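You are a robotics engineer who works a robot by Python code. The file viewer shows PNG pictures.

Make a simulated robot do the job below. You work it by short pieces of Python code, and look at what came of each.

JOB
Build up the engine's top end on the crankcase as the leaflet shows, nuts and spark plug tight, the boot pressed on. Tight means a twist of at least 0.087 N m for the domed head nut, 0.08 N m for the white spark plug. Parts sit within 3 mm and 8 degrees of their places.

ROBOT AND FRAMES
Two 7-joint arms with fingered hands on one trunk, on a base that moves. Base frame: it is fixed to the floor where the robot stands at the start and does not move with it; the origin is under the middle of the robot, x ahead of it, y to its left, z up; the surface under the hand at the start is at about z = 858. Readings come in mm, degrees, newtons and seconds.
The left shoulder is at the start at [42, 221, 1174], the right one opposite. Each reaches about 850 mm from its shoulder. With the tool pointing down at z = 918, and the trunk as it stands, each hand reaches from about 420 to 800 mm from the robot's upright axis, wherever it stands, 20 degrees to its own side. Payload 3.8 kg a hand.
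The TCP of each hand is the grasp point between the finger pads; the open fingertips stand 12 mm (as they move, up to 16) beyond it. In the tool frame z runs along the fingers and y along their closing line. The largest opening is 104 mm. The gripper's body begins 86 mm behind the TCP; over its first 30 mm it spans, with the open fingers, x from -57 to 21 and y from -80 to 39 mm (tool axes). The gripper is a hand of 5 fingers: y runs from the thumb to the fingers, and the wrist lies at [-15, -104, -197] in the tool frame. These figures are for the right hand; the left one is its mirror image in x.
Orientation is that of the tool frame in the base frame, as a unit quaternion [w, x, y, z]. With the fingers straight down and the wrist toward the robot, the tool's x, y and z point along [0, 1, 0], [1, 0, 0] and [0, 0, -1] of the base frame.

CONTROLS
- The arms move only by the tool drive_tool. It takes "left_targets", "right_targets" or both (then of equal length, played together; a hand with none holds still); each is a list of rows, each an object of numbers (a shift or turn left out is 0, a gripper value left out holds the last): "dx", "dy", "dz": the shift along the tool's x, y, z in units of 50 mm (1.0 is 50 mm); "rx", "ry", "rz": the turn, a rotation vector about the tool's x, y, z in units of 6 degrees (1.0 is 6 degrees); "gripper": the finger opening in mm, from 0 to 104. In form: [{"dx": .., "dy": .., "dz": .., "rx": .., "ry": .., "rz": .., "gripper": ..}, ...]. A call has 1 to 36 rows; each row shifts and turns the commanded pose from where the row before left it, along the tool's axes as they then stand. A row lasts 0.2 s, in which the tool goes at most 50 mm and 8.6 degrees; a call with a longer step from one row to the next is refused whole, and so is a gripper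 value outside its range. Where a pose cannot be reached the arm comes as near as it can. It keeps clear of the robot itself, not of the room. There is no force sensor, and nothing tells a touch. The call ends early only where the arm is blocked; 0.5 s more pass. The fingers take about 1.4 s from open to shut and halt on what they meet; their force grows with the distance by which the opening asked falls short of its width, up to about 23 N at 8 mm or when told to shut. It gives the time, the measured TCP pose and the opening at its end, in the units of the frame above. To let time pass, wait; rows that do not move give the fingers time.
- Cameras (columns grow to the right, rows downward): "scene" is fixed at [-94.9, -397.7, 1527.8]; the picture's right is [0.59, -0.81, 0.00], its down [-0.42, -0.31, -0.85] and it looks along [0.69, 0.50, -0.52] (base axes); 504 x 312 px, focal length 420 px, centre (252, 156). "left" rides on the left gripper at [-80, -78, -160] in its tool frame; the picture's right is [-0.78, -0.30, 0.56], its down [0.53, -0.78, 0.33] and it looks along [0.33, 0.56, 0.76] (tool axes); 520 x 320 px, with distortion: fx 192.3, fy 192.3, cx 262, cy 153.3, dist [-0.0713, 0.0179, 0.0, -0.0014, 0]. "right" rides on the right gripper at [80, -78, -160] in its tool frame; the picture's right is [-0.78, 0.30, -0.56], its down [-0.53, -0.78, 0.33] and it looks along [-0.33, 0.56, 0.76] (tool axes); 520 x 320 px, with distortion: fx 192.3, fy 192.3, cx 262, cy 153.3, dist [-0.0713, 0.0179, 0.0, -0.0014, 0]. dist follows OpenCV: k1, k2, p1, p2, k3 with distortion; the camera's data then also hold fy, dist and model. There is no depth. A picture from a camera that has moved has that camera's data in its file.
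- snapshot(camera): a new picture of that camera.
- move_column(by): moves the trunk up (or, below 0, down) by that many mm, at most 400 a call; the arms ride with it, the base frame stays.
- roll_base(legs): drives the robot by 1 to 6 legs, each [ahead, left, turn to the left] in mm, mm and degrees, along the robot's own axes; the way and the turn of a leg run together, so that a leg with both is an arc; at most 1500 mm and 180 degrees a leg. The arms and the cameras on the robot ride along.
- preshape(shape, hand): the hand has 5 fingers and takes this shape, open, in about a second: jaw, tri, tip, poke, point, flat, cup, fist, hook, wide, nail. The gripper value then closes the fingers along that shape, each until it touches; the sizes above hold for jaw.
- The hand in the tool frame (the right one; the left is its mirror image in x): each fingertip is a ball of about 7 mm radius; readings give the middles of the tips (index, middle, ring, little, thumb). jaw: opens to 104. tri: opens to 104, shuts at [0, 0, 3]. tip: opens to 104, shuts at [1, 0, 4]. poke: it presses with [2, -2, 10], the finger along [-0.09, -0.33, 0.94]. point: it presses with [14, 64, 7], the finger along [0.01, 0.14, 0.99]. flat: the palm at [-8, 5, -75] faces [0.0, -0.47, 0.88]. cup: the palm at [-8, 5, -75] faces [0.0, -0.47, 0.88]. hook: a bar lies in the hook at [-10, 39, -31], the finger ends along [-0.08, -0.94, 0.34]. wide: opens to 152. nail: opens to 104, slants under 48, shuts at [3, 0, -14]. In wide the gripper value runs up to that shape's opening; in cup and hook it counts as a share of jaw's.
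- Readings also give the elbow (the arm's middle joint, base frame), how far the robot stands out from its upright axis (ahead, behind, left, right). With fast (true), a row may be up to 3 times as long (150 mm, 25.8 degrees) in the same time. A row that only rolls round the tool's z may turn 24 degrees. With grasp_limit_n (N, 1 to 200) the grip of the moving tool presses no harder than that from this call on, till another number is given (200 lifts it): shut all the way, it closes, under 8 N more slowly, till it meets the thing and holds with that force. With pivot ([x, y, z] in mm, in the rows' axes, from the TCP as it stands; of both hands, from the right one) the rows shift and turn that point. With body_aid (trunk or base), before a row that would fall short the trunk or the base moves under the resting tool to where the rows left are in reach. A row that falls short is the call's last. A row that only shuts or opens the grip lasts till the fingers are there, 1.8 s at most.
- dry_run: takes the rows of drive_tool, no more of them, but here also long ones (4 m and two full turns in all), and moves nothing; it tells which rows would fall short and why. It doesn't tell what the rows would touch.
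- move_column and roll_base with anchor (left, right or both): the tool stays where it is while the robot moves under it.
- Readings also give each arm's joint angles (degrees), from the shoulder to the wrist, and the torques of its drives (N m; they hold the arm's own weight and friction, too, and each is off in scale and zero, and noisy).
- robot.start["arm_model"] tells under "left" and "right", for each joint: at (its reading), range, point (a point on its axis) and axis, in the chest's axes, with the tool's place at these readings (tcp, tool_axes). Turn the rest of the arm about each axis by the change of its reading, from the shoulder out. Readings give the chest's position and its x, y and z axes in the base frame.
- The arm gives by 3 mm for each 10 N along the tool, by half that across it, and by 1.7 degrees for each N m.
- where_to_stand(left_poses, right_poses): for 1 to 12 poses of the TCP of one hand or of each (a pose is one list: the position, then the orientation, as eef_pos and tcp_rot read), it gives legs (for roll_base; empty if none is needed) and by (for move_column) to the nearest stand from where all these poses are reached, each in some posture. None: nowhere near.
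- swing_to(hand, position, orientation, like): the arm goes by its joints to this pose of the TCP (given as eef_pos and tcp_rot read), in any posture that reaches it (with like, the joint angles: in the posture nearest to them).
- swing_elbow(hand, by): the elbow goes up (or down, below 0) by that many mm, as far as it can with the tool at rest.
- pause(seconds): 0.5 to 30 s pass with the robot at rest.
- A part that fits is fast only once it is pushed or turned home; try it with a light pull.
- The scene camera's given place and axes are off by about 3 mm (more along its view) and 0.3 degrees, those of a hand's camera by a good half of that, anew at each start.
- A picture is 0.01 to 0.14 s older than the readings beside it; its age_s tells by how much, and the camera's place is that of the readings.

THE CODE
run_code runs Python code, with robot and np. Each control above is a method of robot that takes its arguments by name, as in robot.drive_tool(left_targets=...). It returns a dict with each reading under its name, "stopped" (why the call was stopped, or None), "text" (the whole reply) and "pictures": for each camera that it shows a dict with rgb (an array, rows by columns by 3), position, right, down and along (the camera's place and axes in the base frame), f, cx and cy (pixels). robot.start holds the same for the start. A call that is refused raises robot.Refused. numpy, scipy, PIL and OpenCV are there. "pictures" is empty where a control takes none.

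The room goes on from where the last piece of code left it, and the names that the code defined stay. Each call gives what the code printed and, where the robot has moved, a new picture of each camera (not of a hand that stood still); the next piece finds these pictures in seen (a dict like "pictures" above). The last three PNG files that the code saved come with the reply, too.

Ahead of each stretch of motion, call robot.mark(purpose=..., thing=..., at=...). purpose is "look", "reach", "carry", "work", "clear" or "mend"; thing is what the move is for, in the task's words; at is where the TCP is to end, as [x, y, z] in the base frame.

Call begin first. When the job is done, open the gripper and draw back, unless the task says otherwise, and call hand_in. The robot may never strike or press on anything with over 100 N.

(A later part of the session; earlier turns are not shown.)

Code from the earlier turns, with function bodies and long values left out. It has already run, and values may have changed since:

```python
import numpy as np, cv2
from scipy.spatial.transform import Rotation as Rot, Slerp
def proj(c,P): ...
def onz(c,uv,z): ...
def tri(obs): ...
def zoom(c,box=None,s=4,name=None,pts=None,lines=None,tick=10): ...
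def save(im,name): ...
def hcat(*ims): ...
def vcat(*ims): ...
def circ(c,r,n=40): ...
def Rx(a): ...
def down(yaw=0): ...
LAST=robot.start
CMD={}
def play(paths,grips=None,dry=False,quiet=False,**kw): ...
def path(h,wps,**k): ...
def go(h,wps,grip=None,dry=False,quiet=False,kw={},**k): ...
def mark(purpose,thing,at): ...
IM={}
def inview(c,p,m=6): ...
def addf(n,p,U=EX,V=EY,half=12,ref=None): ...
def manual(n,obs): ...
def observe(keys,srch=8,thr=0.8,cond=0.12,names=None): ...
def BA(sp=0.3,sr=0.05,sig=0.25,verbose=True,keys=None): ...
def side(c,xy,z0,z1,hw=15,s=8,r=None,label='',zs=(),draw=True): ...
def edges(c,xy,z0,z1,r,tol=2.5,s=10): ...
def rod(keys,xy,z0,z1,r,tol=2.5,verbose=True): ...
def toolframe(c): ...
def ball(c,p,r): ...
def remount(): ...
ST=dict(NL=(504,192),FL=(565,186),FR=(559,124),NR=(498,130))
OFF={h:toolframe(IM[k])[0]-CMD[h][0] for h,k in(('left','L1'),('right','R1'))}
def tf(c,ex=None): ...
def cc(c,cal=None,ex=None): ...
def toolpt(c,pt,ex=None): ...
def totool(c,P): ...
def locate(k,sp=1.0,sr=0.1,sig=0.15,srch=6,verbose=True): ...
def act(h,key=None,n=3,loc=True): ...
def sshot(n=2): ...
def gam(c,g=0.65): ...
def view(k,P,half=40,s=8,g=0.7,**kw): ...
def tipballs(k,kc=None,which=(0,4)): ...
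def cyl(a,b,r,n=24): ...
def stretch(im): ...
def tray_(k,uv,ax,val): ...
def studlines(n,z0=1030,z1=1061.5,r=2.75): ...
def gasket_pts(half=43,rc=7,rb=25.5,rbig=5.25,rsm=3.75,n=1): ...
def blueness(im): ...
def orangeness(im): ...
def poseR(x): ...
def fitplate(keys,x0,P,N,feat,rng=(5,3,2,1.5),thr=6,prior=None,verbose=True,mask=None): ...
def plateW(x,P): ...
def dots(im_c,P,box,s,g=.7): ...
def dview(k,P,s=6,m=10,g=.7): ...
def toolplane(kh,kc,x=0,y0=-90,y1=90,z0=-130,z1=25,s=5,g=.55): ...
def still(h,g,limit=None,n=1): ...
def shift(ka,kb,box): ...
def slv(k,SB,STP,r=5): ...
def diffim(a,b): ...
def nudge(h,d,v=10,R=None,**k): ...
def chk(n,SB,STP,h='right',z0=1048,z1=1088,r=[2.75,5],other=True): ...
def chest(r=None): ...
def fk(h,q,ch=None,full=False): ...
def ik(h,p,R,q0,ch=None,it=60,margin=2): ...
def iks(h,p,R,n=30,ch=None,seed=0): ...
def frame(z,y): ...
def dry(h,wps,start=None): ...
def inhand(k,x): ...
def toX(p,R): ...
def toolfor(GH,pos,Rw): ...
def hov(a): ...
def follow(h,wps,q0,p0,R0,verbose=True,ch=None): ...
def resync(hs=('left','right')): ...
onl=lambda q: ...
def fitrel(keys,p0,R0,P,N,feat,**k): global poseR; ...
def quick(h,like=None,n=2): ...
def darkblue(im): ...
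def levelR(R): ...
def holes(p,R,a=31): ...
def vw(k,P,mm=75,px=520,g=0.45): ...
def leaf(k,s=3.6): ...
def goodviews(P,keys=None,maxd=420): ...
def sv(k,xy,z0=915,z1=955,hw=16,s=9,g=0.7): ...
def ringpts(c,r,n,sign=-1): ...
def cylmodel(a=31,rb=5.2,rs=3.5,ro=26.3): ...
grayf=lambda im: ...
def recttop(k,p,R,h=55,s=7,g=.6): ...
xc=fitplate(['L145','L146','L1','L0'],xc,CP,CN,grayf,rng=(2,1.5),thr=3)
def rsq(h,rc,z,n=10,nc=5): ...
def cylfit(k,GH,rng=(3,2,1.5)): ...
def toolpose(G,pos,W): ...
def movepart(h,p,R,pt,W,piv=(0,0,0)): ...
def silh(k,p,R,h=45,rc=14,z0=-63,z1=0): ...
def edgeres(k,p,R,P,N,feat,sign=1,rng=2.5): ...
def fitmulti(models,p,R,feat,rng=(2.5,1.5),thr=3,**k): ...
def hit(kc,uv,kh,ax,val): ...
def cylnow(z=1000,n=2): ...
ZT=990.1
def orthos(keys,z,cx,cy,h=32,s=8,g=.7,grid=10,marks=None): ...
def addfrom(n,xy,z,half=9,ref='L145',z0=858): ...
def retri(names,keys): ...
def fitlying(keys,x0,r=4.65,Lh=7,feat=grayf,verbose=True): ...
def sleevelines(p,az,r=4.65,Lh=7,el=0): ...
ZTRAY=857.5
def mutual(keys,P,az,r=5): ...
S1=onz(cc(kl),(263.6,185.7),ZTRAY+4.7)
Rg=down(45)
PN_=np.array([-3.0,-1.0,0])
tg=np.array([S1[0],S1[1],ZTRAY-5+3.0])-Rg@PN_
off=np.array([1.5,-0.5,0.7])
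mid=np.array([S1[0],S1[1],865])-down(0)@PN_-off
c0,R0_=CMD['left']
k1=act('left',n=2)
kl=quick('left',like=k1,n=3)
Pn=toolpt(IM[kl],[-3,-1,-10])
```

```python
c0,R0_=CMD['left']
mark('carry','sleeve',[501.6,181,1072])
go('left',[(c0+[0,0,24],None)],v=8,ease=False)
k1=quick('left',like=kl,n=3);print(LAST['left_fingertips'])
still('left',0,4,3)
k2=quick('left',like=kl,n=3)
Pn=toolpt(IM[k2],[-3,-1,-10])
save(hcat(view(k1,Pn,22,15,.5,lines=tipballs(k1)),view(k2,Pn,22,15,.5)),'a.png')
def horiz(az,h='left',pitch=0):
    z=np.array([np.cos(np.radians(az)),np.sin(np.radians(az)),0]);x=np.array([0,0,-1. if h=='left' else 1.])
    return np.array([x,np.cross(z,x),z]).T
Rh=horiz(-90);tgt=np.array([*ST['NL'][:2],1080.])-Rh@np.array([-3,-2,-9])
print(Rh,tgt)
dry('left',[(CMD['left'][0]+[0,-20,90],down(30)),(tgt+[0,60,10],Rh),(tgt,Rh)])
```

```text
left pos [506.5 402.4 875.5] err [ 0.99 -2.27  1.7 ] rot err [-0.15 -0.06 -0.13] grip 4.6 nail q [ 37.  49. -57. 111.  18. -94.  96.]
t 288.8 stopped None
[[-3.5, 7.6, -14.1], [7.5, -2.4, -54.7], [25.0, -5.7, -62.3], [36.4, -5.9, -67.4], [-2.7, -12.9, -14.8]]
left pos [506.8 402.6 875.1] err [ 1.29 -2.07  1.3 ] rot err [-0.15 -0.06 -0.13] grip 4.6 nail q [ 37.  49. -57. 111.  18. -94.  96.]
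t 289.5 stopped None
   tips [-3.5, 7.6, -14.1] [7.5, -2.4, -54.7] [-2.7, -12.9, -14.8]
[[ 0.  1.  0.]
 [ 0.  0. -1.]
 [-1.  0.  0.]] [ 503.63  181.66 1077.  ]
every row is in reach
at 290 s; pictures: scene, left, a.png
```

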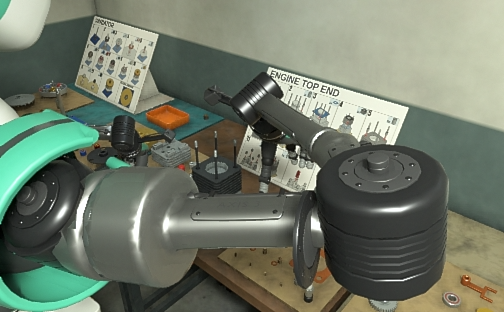

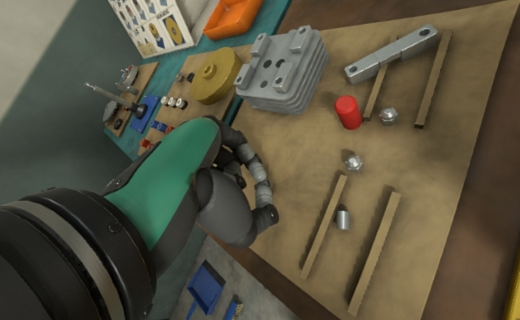

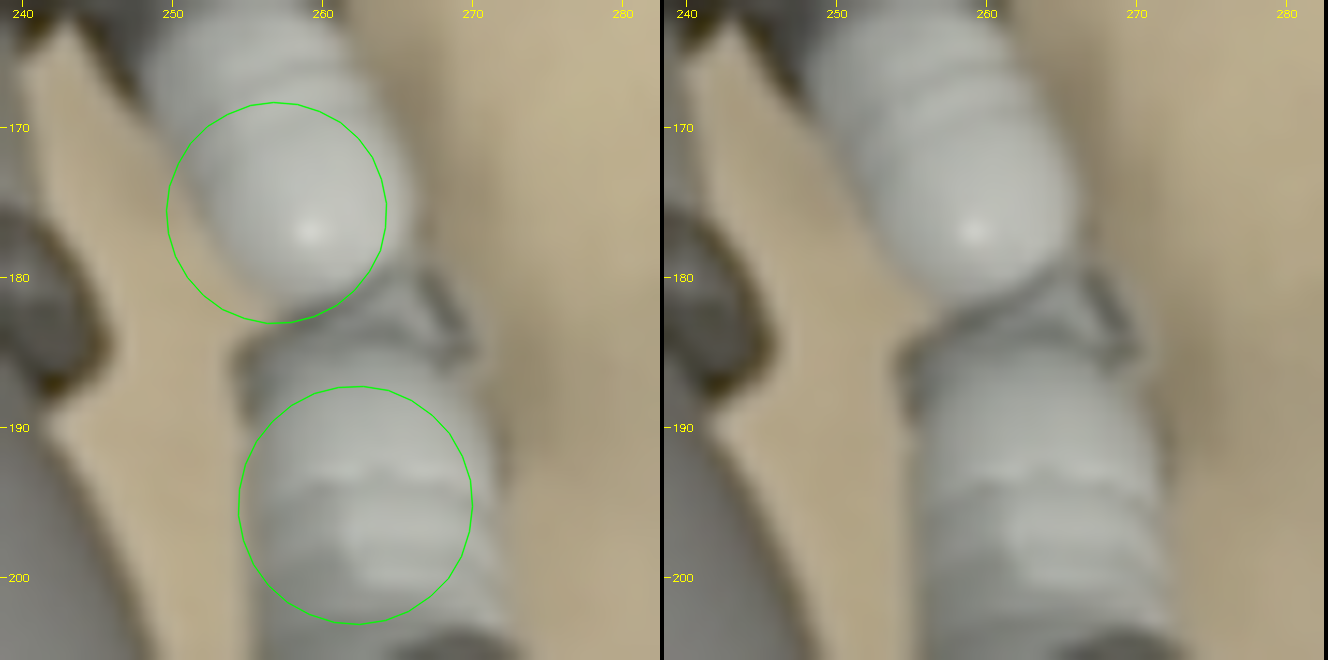

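```python
def camat(h,t,R):
    c=dict(IM['R207' if h=='right' else 'L213']);c['tcp']=np.array(t,float);c['R0']=R;c['ex']=np.zeros(6);return cc(c)
tr=np.array([480.,10,1085]);Rr_=down(22)@Rx(-12)
print(proj(camat('right',tr,Rr_),[[501.6,190.7,1075],[558,123,1075]]),camat('right',tr,Rr_)['position'])
c0,R0_=CMD['left'];sl=Slerp([0,1],Rot.from_matrix([R0_,Rh]))
pL=path('left',[(c0+[0,-10,90],sl(.2).as_matrix()),(np.array([503,300,1070.]),sl(.7).as_matrix()),(tgt+[0,35,6],Rh),(tgt-[1.5,-1.5,1],Rh)],v=24,w=6,blend=40)
pR=path('right',[(tr,Rr_)],v=15,w=4)
print(len(pL),len(pR))
play({'left':pL,'right':pR})
kl=act('left',n=3);kr=act('right',n=3);ks=sshot(3)
print(LAST['left_fingertips'])
Pn=toolpt(IM[kl],[-3,-2,-9]);print(Pn)
L=studlines('NL')
save(hcat(*[view(k,Pn-[0,0,8],hf,s,.6,lines=L+cyl(Pn-[0,0,7],Pn+[0,0,7],4.7)) for k,hf,s in[(kl,28,11),(kr,24,13),(ks,15,18)]]),'a.png')
```

```text
[[155.54  58.68]
 [225.09  93.98]] [ 347.75   43.99 1227.38]
20 8
left pos [ 502.9  181.6 1077.2] err [ 0.77 -1.56  1.2 ] rot err [-0.4   0.06  0.06] grip 4.6 nail q [ 14.  46. -34. 115. 110. -13.  25.]
right pos [ 480.2    8.5 1085.6] err [ 0.2 -1.5  0.6] rot err [-0.17 -0.11  0.12] grip 98.9 jaw q [ 124.   72. -122.  137. -126.   48. -122.]
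t 293.9 stopped None
L219 n 74 ex [-0.23  0.81 -1.75 -0.03 -0.03 -0.05] sd [0.2  0.21 0.39] med 0.12
   L219 tool [ 502.67  182.41 1075.45] - cmd [ 0.54 -0.75 -0.55] rot [-0.06 -0.06 -0.13]
R220 n 78 ex [-0.48 -1.05 -0.15 -0.09  0.09  0.04] sd [0.18 0.2  0.3 ] med 0.11
   R220 tool [ 479.72    7.45 1085.45] - cmd [-0.28 -2.55  0.45] rot [ 0.04 -0.07  0.14]
[[-3.5, 7.6, -14.1], [7.5, -2.4, -54.7], [25.0, -5.7, -62.3], [36.4, -5.9, -67.4], [-3.0, -11.6, -15.1]]
[ 500.69  191.42 1078.43]
at 294 s; pictures: scene, right, left, a.png
```

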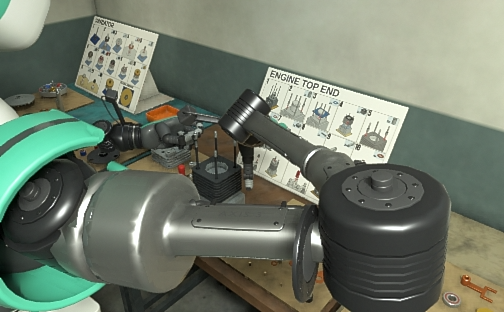

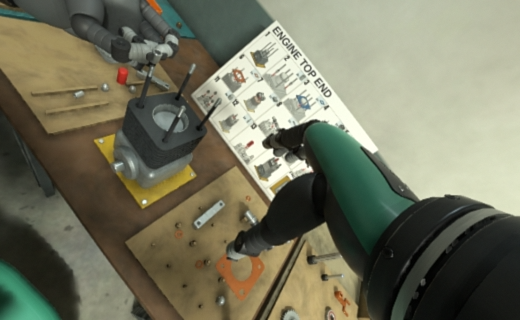

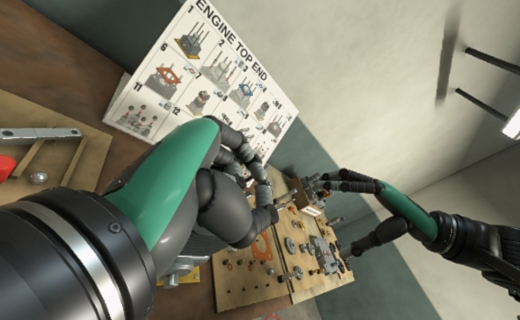

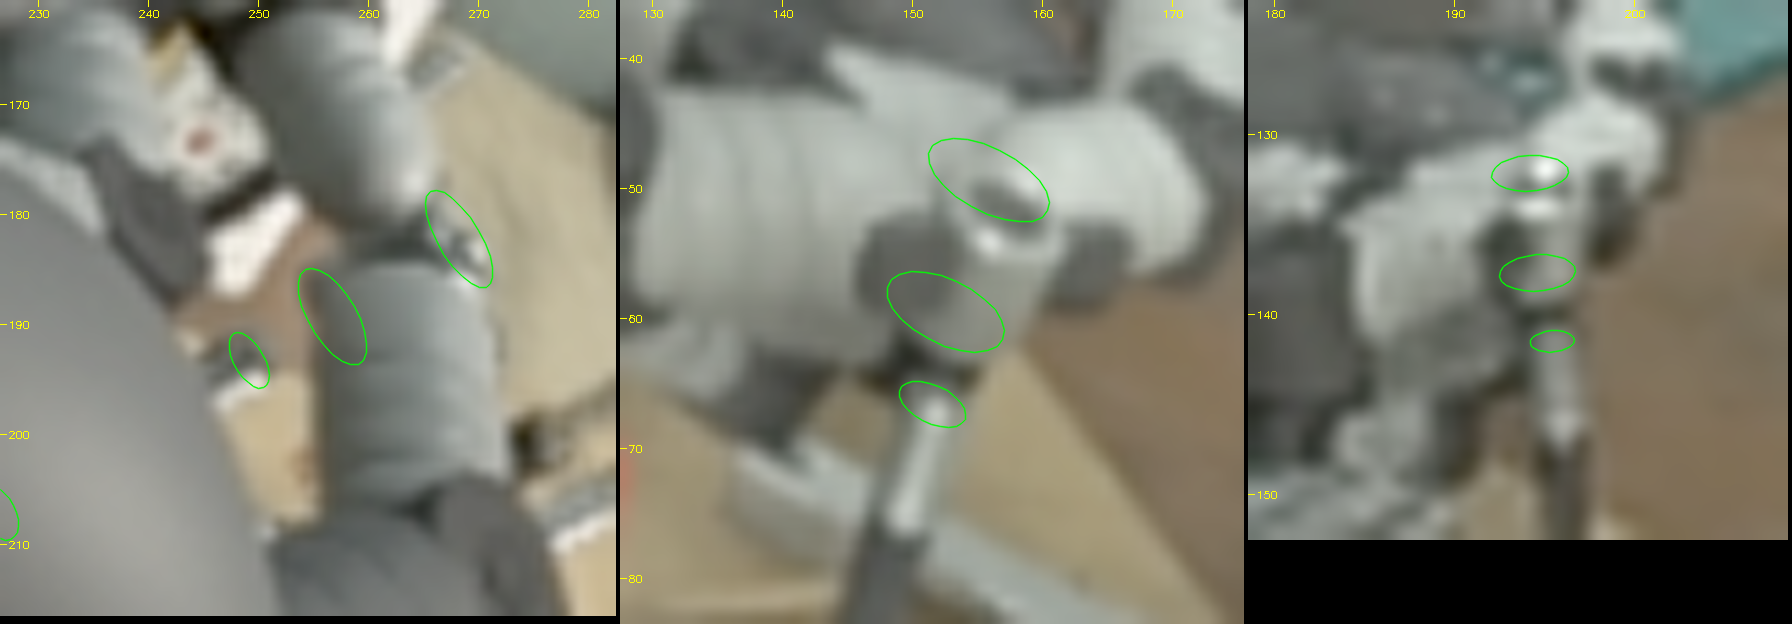

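```python
kl=act('left',n=6);kr=act('right',n=6)
def zs(k,box,s,lo=2,hi=98,**kw):
    c=dict(cc(k));x0,y0,x1,y1=box;sub=c['rgb'][y0:y1,x0:x1];a,b=np.percentile(sub,[lo,hi])
    c['rgb']=np.clip((c['rgb'].astype(float)-a)/(b-a)*255,0,255).astype(np.uint8);return zoom(c,box,s=s,tick=5,**kw)
save(hcat(zs(kl,(244,172,278,202),24),zs(kr,(142,42,170,74),24)),'a.png')
save(hcat(zs('L218',(244,172,278,202),24),zs(ks,(186,126,206,152),28)),'b.png')
```

```text
L222 n 74 ex [-0.23  0.81 -1.75 -0.03 -0.03 -0.04] sd [0.2  0.21 0.39] med 0.12
   L222 tool [ 502.67  182.41 1075.45] - cmd [ 0.53 -0.75 -0.55] rot [-0.06 -0.06 -0.13]
R223 n 78 ex [-0.48 -1.05 -0.15 -0.09  0.09  0.04] sd [0.18 0.2  0.3 ] med 0.11
   R223 tool [ 479.72    7.45 1085.45] - cmd [-0.28 -2.55  0.45] rot [ 0.03 -0.07  0.14]
at 294 s; pictures: a.png, b.png
```

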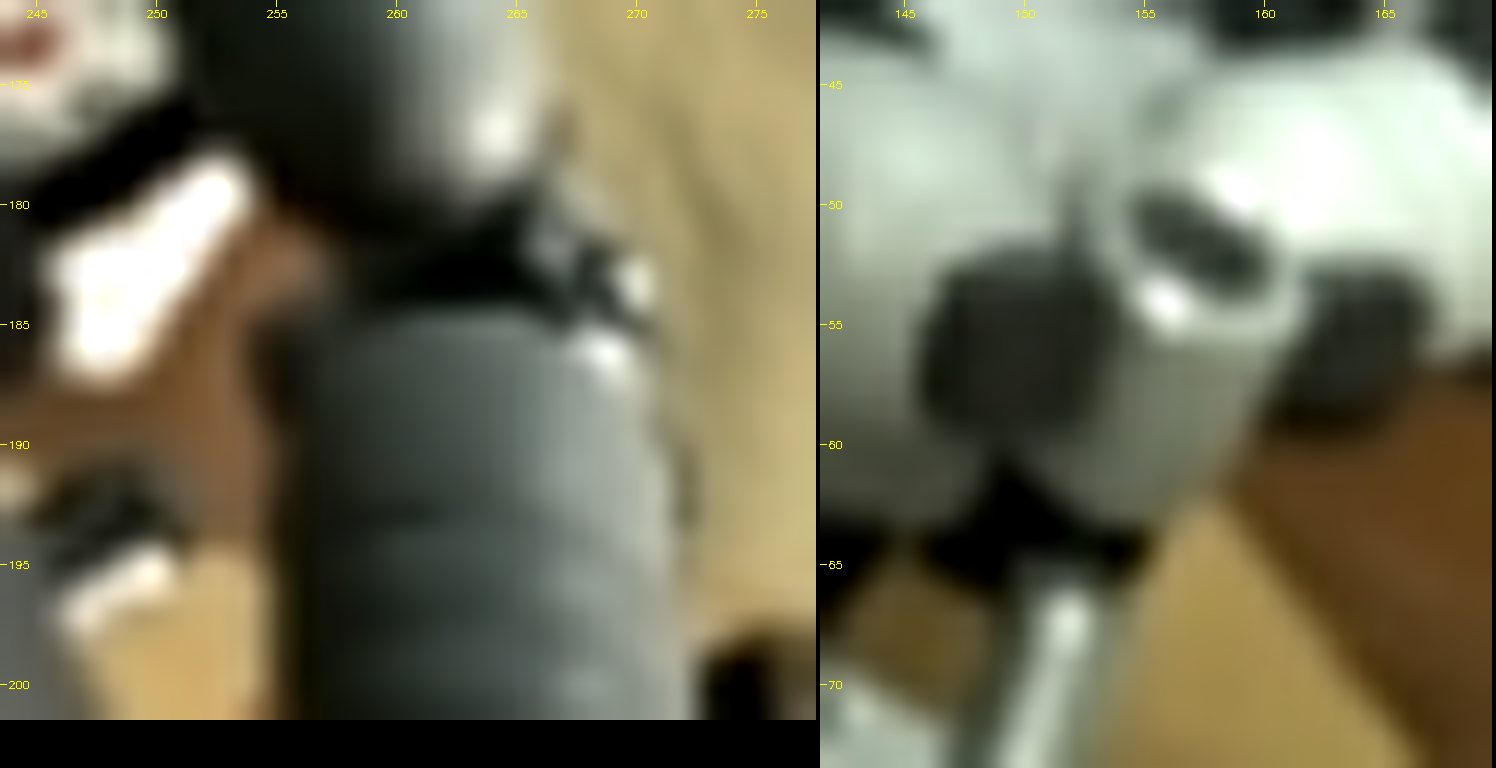

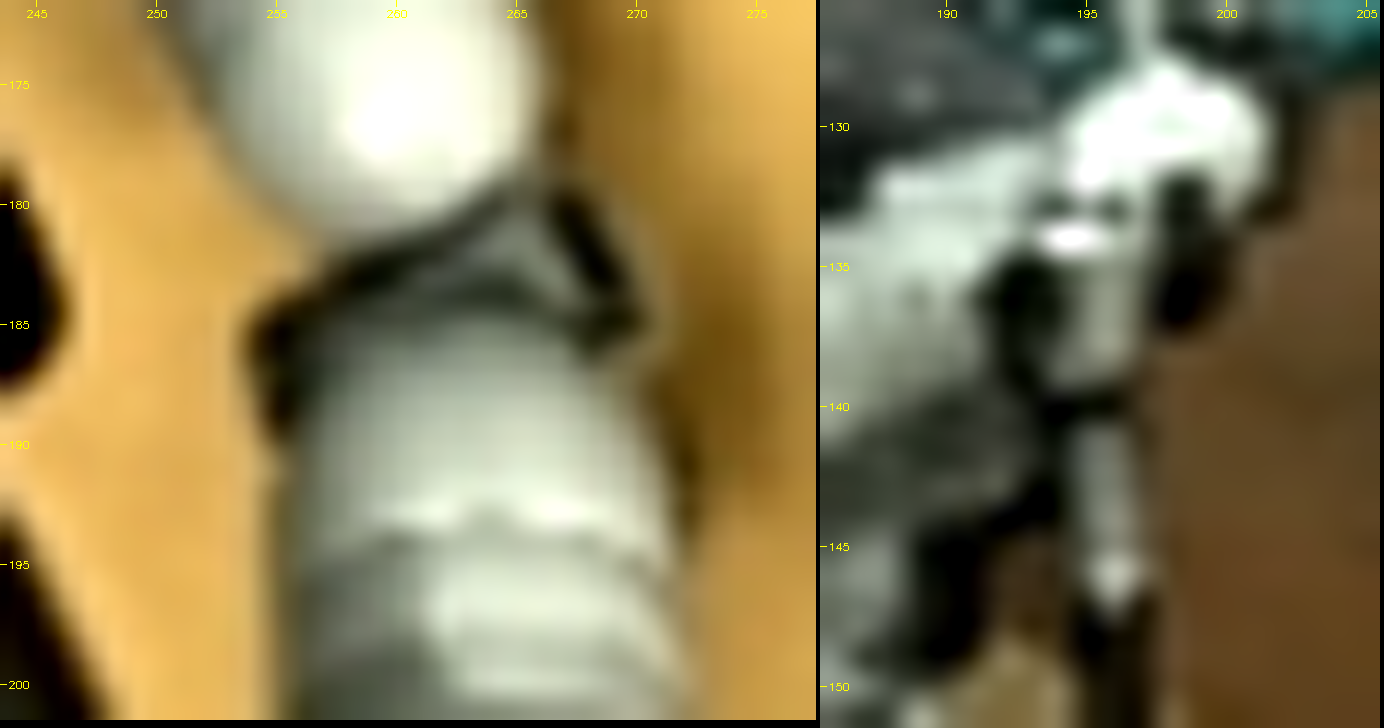

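```python
PT,e=tri([(cc(kl),(268.0,182.5)),(cc(kr),(157.2,51.7)),(cc(ks),(195.0,133.0))]);print(PT,e,totool(kl,PT))
PT,e=tri([(cc(kl),(268.0,182.5)),(cc(kr),(157.2,51.7))]);print(PT,e,totool(kl,PT))
def slvl(PT,d=(0,0,-1),r=4.7):
    d=np.array(d,float);d/=np.linalg.norm(d);return cyl(PT,PT+14*d,r)+[cyl(PT,PT+14*d,3.3)[0]]
ln=L+slvl(PT)
save(hcat(zs(kl,(244,172,278,202),20,lines=ln),zs(kr,(142,42,170,80),18,lines=ln),zs(ks,(186,126,206,152),24,lines=ln)),'a.png')
```

```text
[ 501.37  189.53 1083.93] [[-0.1, 0.3], [-0.0, 0.0], [0.0, -0.1]] [-8.5  -1.31 -7.11]
[ 501.45  189.54 1084.08] [[-0.1, 0.1], [0.1, -0.1]] [-8.65 -1.23 -7.12]
at 294 s; pictures: a.png
```

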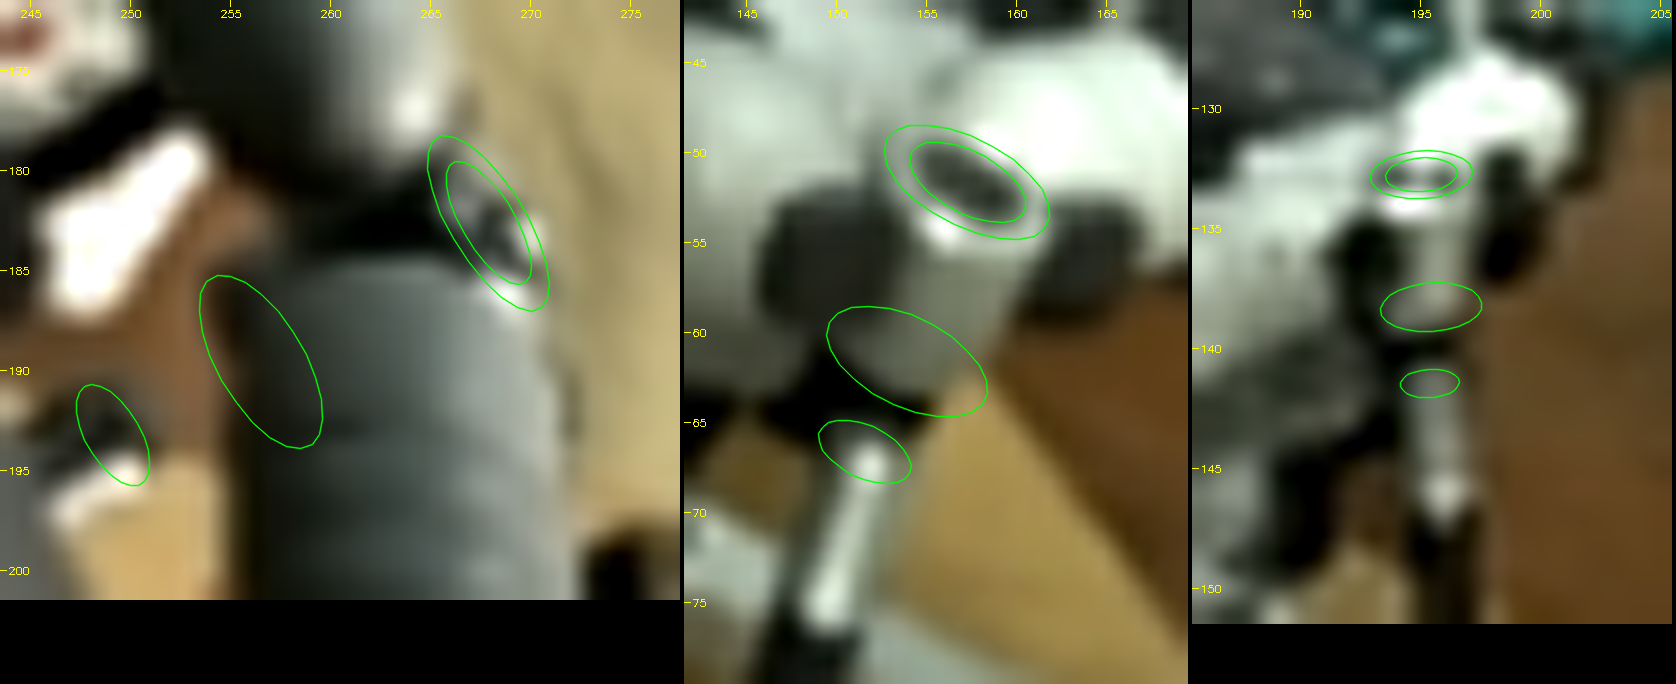

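```python
SG=totool(kl,PT)
c0,R0_=CMD['left']
piv=PT-[0,0,14]-OFF['left'];dR=Rx(-1.5)
c1=piv+dR@(c0-piv)+[0.1,0.5,-6.0]
go('left',[(c1,dR@R0_)],v=3,ease=False)
def chk2(h,stud,SG,n=4):
    o='right' if h=='left' else 'left'
    kl=act(h,n=n);kr=act(o,n=n);PT=toolpt(IM[kl],SG);d=tf(kl)[1]@SD
    print('top',PT,'bottom',PT+14*d,'off',(PT+14*d)[:2]-ST[stud][:2])
    ln=studlines(stud)+slvl(PT,d);ims=[]
    for k in(kl,kr):
        u=proj(cc(k),PT-[0,0,10]).astype(int);b=(u[0]-17,u[1]-17,u[0]+17,u[1]+19)
        ims+=[vcat(zs(k,b,14,lines=ln),zs(k,b,14))]
    save(hcat(*ims),'a.png');return kl,kr,PT
SD=tf(kl)[1].T@np.array([0.01,0.045,-1]);SD/=np.linalg.norm(SD)
kl,kr,PT=chk2('left','NL',SG)
```

```text
left pos [ 503.3  182.3 1071.2] err [ 1.07 -1.5   1.02] rot err [-0.39  0.06  0.06] grip 4.6 nail q [ 11.  42. -30. 114. 112. -16.  20.]
t 294.7 stopped None
L224 n 75 ex [-0.    1.34 -1.74  0.07 -0.1  -0.05] sd [0.2  0.2  0.35] med 0.13
   L224 tool [ 503.3   183.64 1069.46] - cmd [ 1.06 -0.16 -0.73] rot [-0.07 -0.13 -0.14]
R225 n 77 ex [-0.45 -0.99 -0.16 -0.11  0.08  0.03] sd [0.18 0.2  0.3 ] med 0.11
   R225 tool [ 479.75    7.41 1085.34] - cmd [-0.25 -2.59  0.34] rot [ 0.04 -0.08  0.13]
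top [ 502.07  191.   1077.9 ] bottom [ 502.23  191.26 1063.91] off [0.59 0.6 ]
at 295 s; pictures: scene, left, a.png
```

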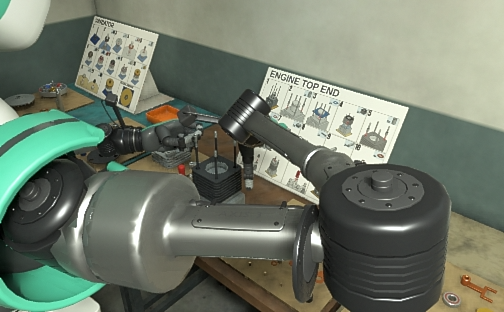

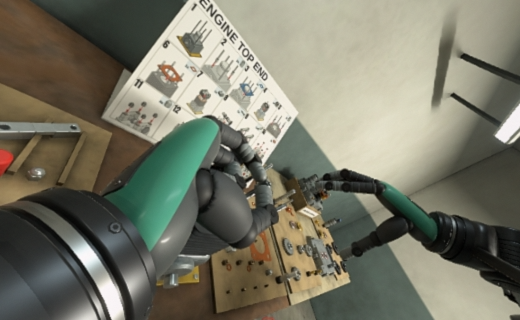

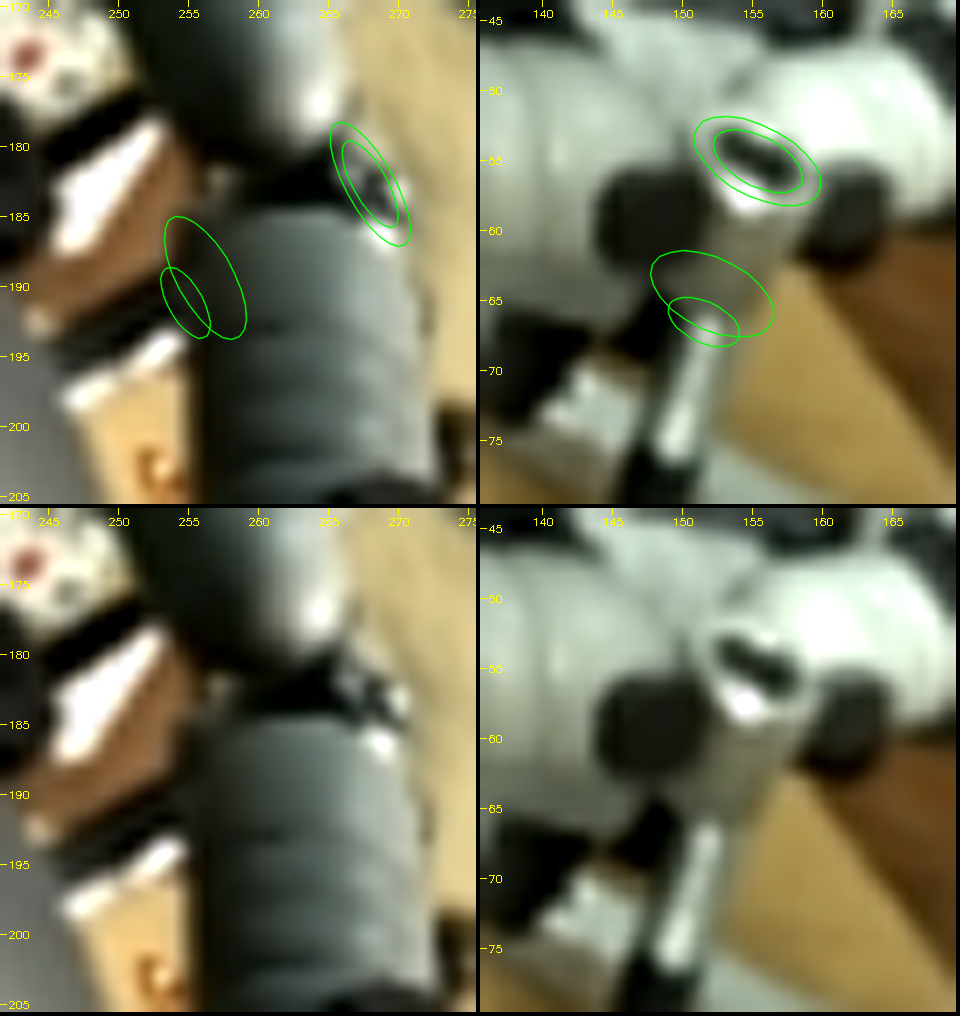

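```python
c0,R0_=CMD['left']
go('left',[(c0+[-0.55,-0.5,-0.7],None),(c0+[-0.55,-0.5,-6.5],None)],v=1.6,ease=False,blend=0)
kl,kr,PT=chk2('left','NL',SG)
print(LAST['left_fingertips'])
```

```text
left pos [ 502.7  181.5 1065.9] err [ 1.02 -1.8   2.22] rot err [-0.33 -0.11  0.12] grip 4.6 nail q [ 10.  41. -29. 113. 113. -16.  18.]
t 296.0 stopped None
L226 n 77 ex [-0.22  1.29 -1.91  0.01 -0.04 -0.02] sd [0.19 0.2  0.38] med 0.11
   L226 tool [ 502.48  182.79 1063.99] - cmd [ 0.79 -0.51  0.31] rot [-0.05 -0.04 -0.2 ]
R227 n 78 ex [-0.45 -0.99 -0.22 -0.11  0.07  0.03] sd [0.18 0.2  0.29] med 0.12
   R227 tool [ 479.85    7.41 1085.18] - cmd [-0.15 -2.59  0.18] rot [ 0.03 -0.07  0.13]
top [ 501.27  190.15 1072.44] bottom [ 501.41  190.42 1058.44] off [-0.23 -0.24]
[[-3.5, 7.6, -14.1], [7.5, -2.4, -54.7], [25.0, -5.7, -62.3], [36.4, -5.9, -67.4], [-3.0, -11.6, -15.1]]
at 296 s; pictures: scene, left, a.png
```

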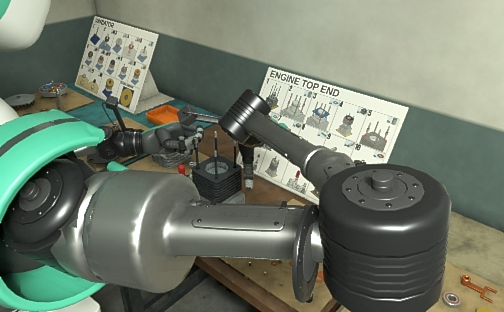

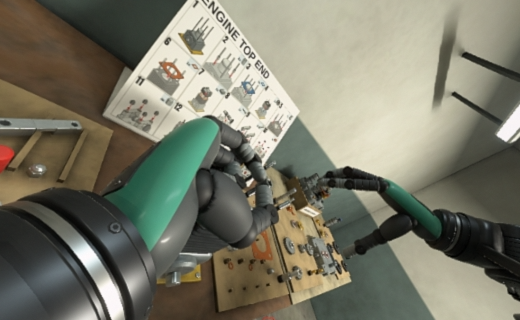

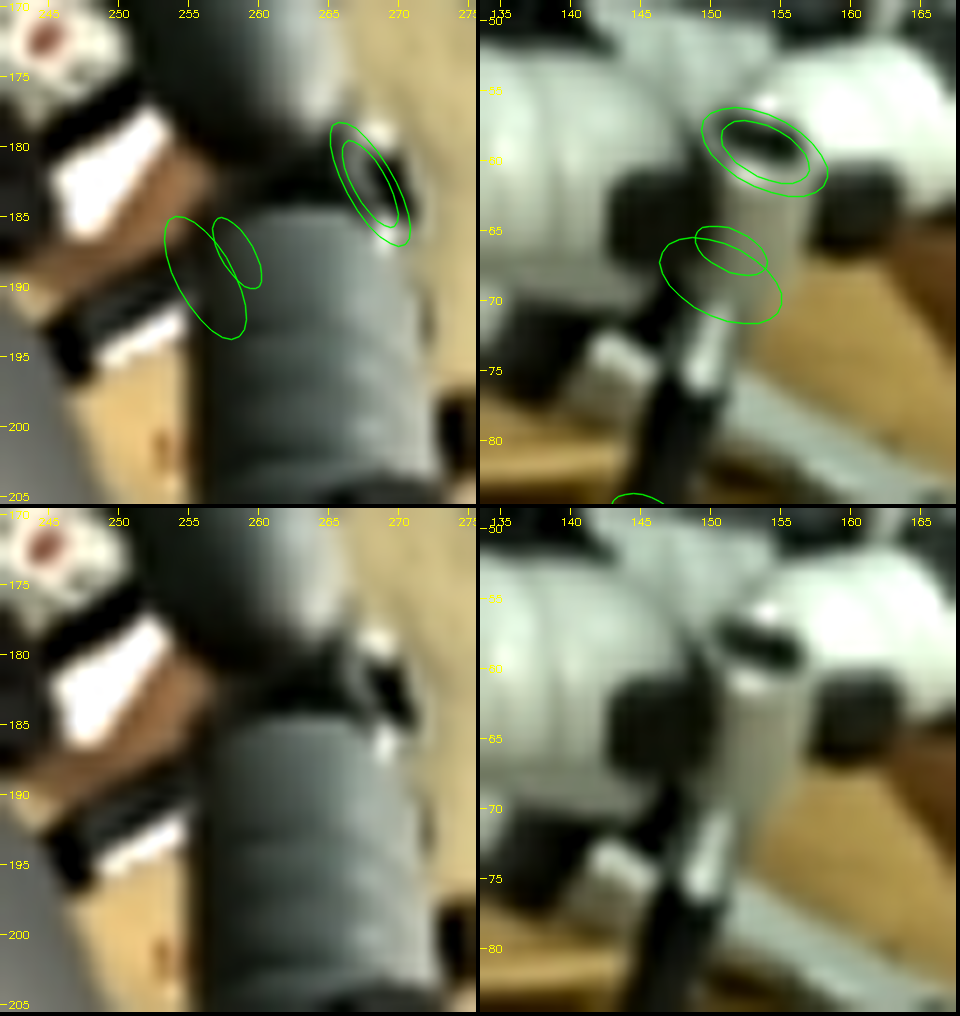

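```python
PT2,e=tri([(cc(kl),(268.9,182.3)),(cc(kr),(153.6,58.5))]);print(PT2,e,totool(kl,PT2),SG)
c0,R0_=CMD['left']
go('left',[(c0+[0.1,-0.4,-4.0],None)],v=1.4,ease=False,blend=0)
kl,kr,PT=chk2('left','NL',SG)
print(LAST['left_fingertips'])
```

```text
[ 500.85  190.43 1073.53] [[-0.0, 0.1], [0.1, -0.1]] [-9.74 -1.65 -7.37] [-8.65 -1.23 -7.12]
left pos [ 502.1  181.5 1061.3] err [ 0.32 -1.4   1.62] rot err [-0.28 -0.06  0.06] grip 4.6 nail q [  9.  40. -29. 113. 113. -17.  17.]
t 297.0 stopped None
L228 n 79 ex [ 0.41  0.89 -1.53  0.01 -0.13 -0.11] sd [0.19 0.19 0.35] med 0.11
   L228 tool [ 502.51  182.39 1059.77] - cmd [ 0.72 -0.52  0.09] rot [-0.03 -0.11 -0.11]
R229 n 78 ex [-0.48 -1.05 -0.17 -0.1   0.09  0.04] sd [0.18 0.2  0.3 ] med 0.12
   R229 tool [ 479.92    7.45 1085.33] - cmd [-0.08 -2.55  0.33] rot [ 0.04 -0.06  0.14]
top [ 501.28  189.74 1068.22] bottom [ 501.43  190.01 1054.23] off [-0.21 -0.65]
[[-3.5, 7.6, -14.1], [7.5, -2.4, -54.7], [25.0, -5.7, -62.3], [36.4, -5.9, -67.4], [-3.0, -11.6, -15.1]]
at 297 s; pictures: scene, left, a.png
```

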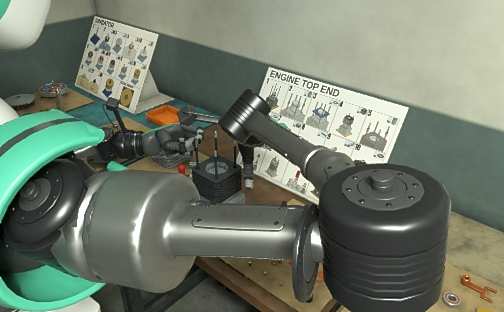

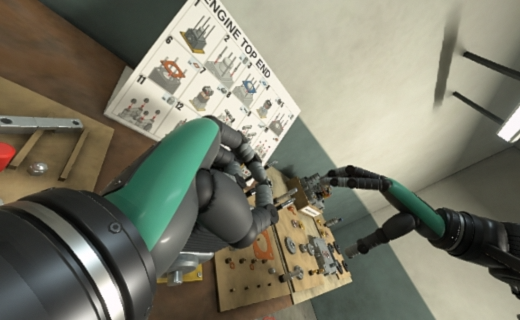

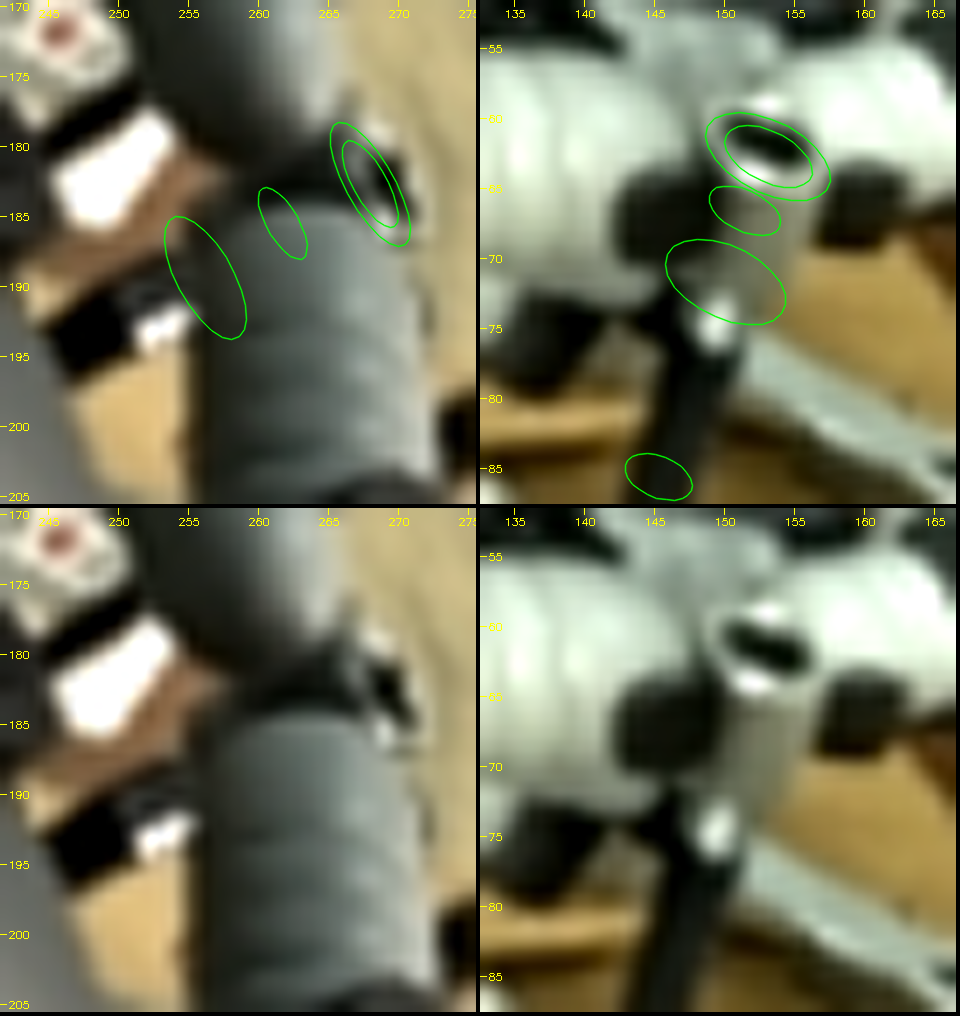

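```python
c0,R0_=CMD['left']
go('left',[(c0+[0.1,0.2,-8.0],None)],v=2.7,ease=False,blend=0)
mark('clear','sleeve',c0+[0,60,0])
still('left',28,None,1)
kr=act('right',n=4);ks=sshot(3)
Pn=np.array([*ST['NL'][:2],ZT])
save(hcat(view(kr,Pn+[0,0,30],45,8,.6),side(gam(kr),ST['NL'][:2],975,1015,hw=16,s=14),side(gam(ks),ST['NL'][:2],975,1015,hw=16,s=14)),'a.png')
```

```text
left pos [ 502.5  180.8 1053.2] err [ 0.62 -2.3   1.52] rot err [-0.33 -0.11  0.12] grip 3.2 nail q [  8.  38. -28. 112. 114. -18.  15.]
t 297.8 stopped None
left pos [ 501.2  182.  1052.7] err [-0.68 -1.1   1.02] rot err [-0.33 -0.11  0.12] grip 28.8 nail q [  8.  38. -28. 112. 113. -18.  15.]
t 299.5 stopped None
   tips [-2.1, 22.3, -14.2] [9.0, -4.2, -47.4] [-2.1, -22.1, -14.4]
R230 n 78 ex [-0.48 -1.02 -0.11 -0.09  0.09  0.04] sd [0.18 0.2  0.3 ] med 0.11
   R230 tool [ 479.72    7.38 1085.39] - cmd [-0.28 -2.62  0.39] rot [ 0.05 -0.07  0.14]
at 300 s; pictures: scene, left, a.png
```

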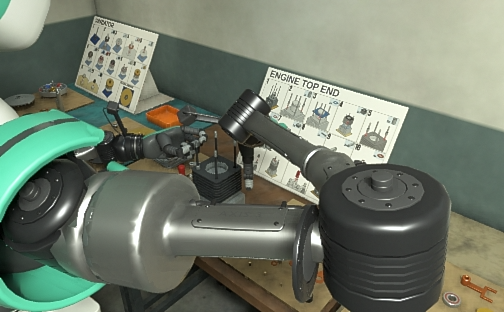

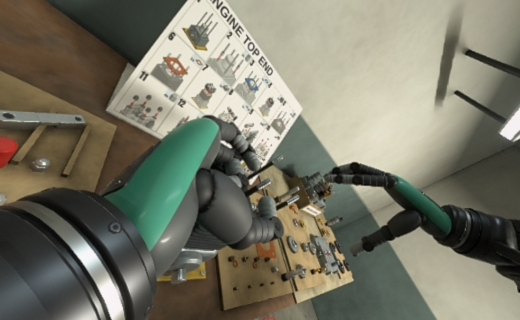

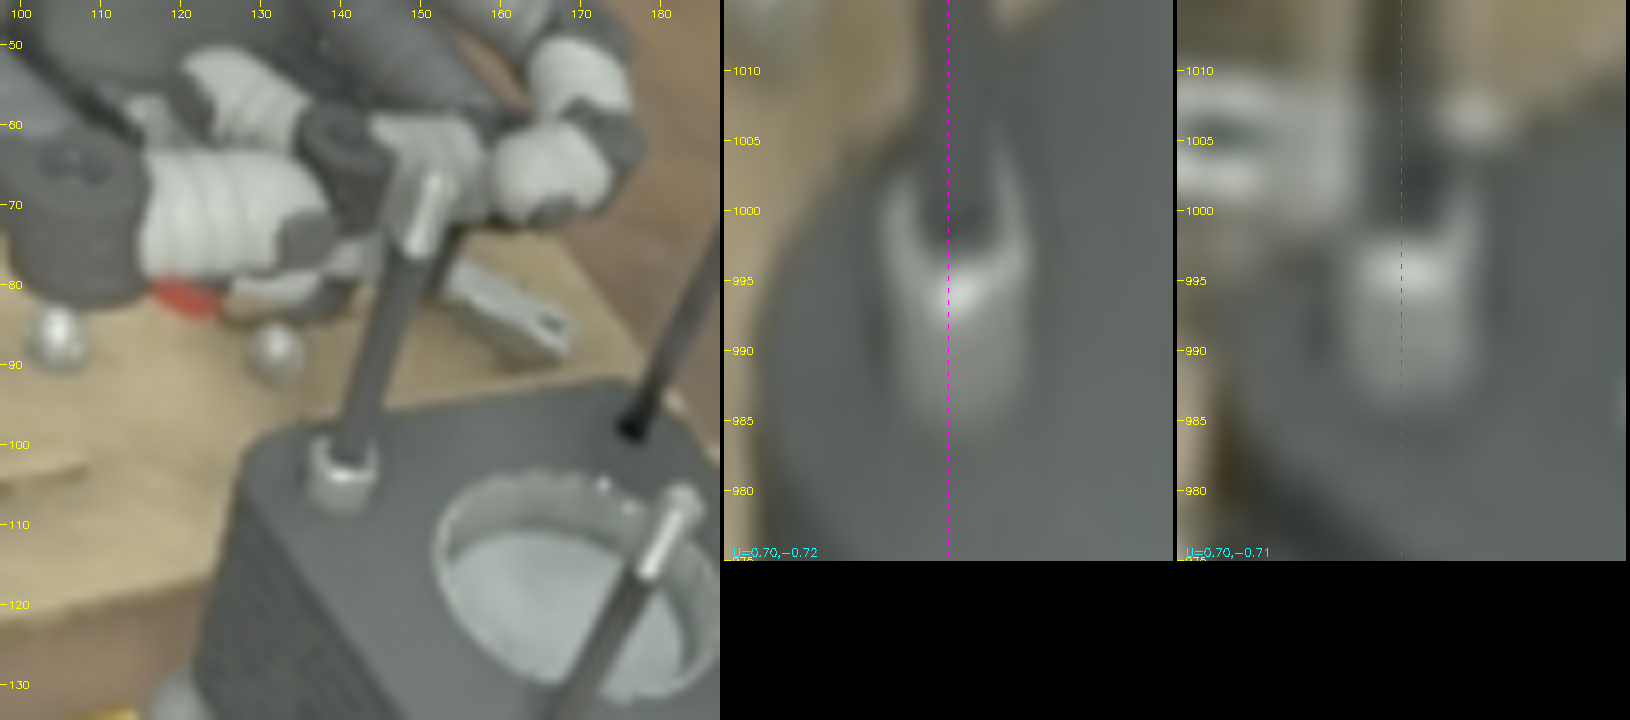

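```python
hp=plateW(xc,[[-31,-31,0]])[0]
ims=[]
for d in(None,5,7):
    ln=None if d is None else [circ(hp,5.2),circ(hp-[0,0,d],5.2),circ(hp-[0,0,d],3.5)]
    u=proj(cc('L148'),hp).astype(int);ims.append(zs('L148',(u[0]-10,u[1]-10,u[0]+11,u[1]+11),24,lines=ln))
hp2=plateW(xc,[[31,31,0]])[0];im2=[]
for d in(None,5,7):
    ln=None if d is None else [circ(hp2,5.2),circ(hp2-[0,0,d],5.2),circ(hp2-[0,0,d],3.5)]
    u=proj(cc('L88'),hp2).astype(int);im2.append(zs('L88',(max(u[0]-14,0),u[1]-10,u[0]+16,u[1]+11),18,lines=ln))
save(vcat(hcat(*ims),hcat(*im2)),'a.png')
```

```text
at 300 s; pictures: a.png
```

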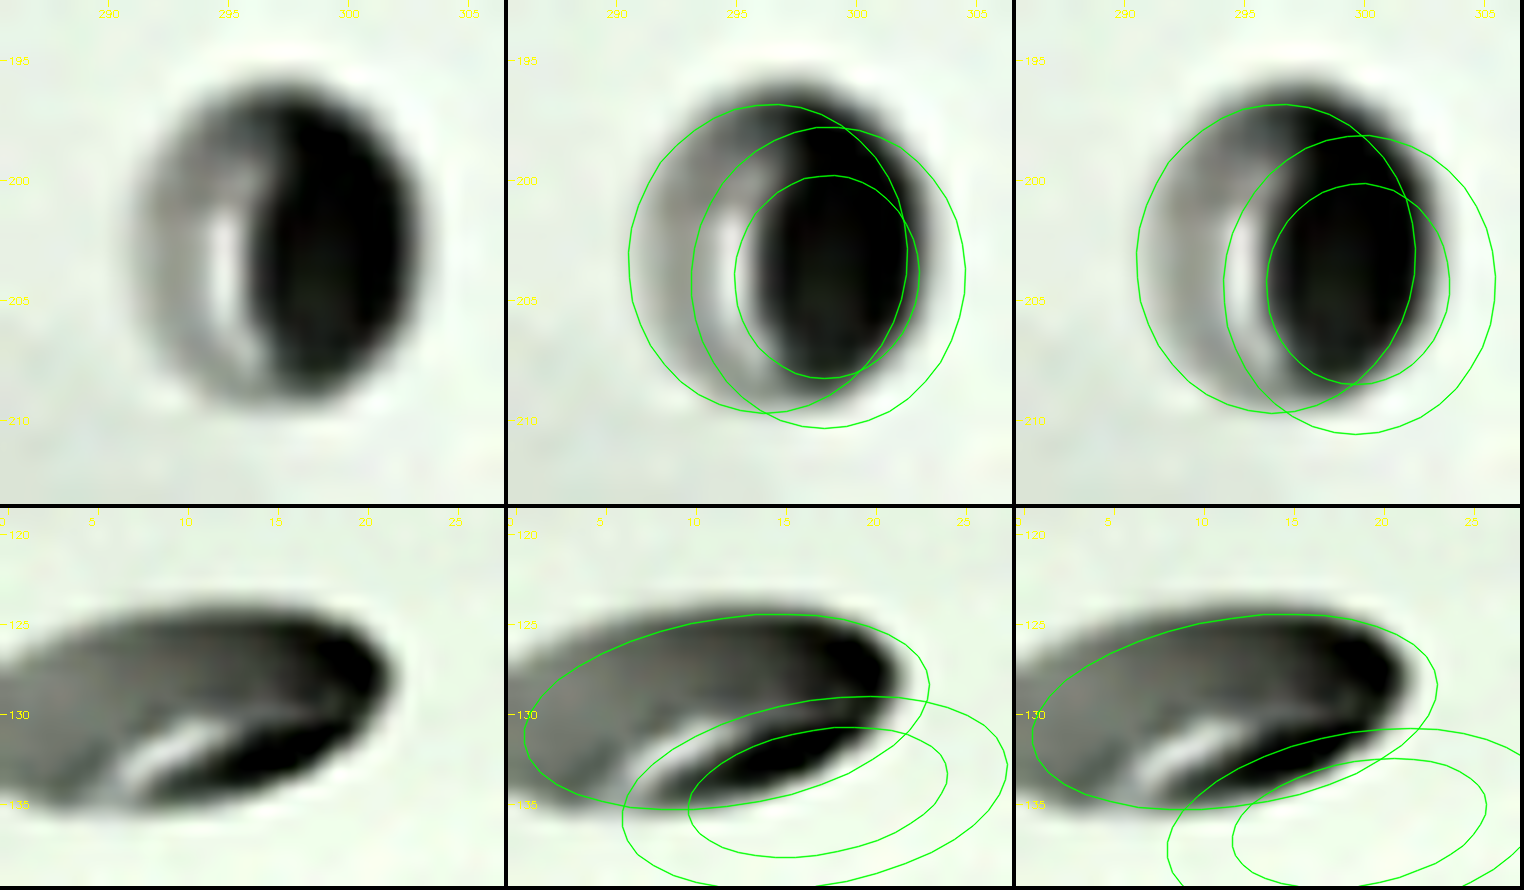

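```python
S2=np.array([503.3,329.3,862.2])
rail=[np.array([[470,341.0,865],[530,336.0,865]]),np.array([[470,341.0,857.5],[530,336.0,857.5]]),np.array([[470,346.0,865],[530,341.0,865]])]
ks_=['L213','L215','L218','L206','L148']
save(vcat(hcat(*[view(k,S2,16,11,.7,lines=sleevelines(S2,18,4.7)+rail) for k in ks_]),hcat(*[view(k,S2,16,11,.7) for k in ks_])),'a.png')
```

```text
at 300 s; pictures: a.png
```

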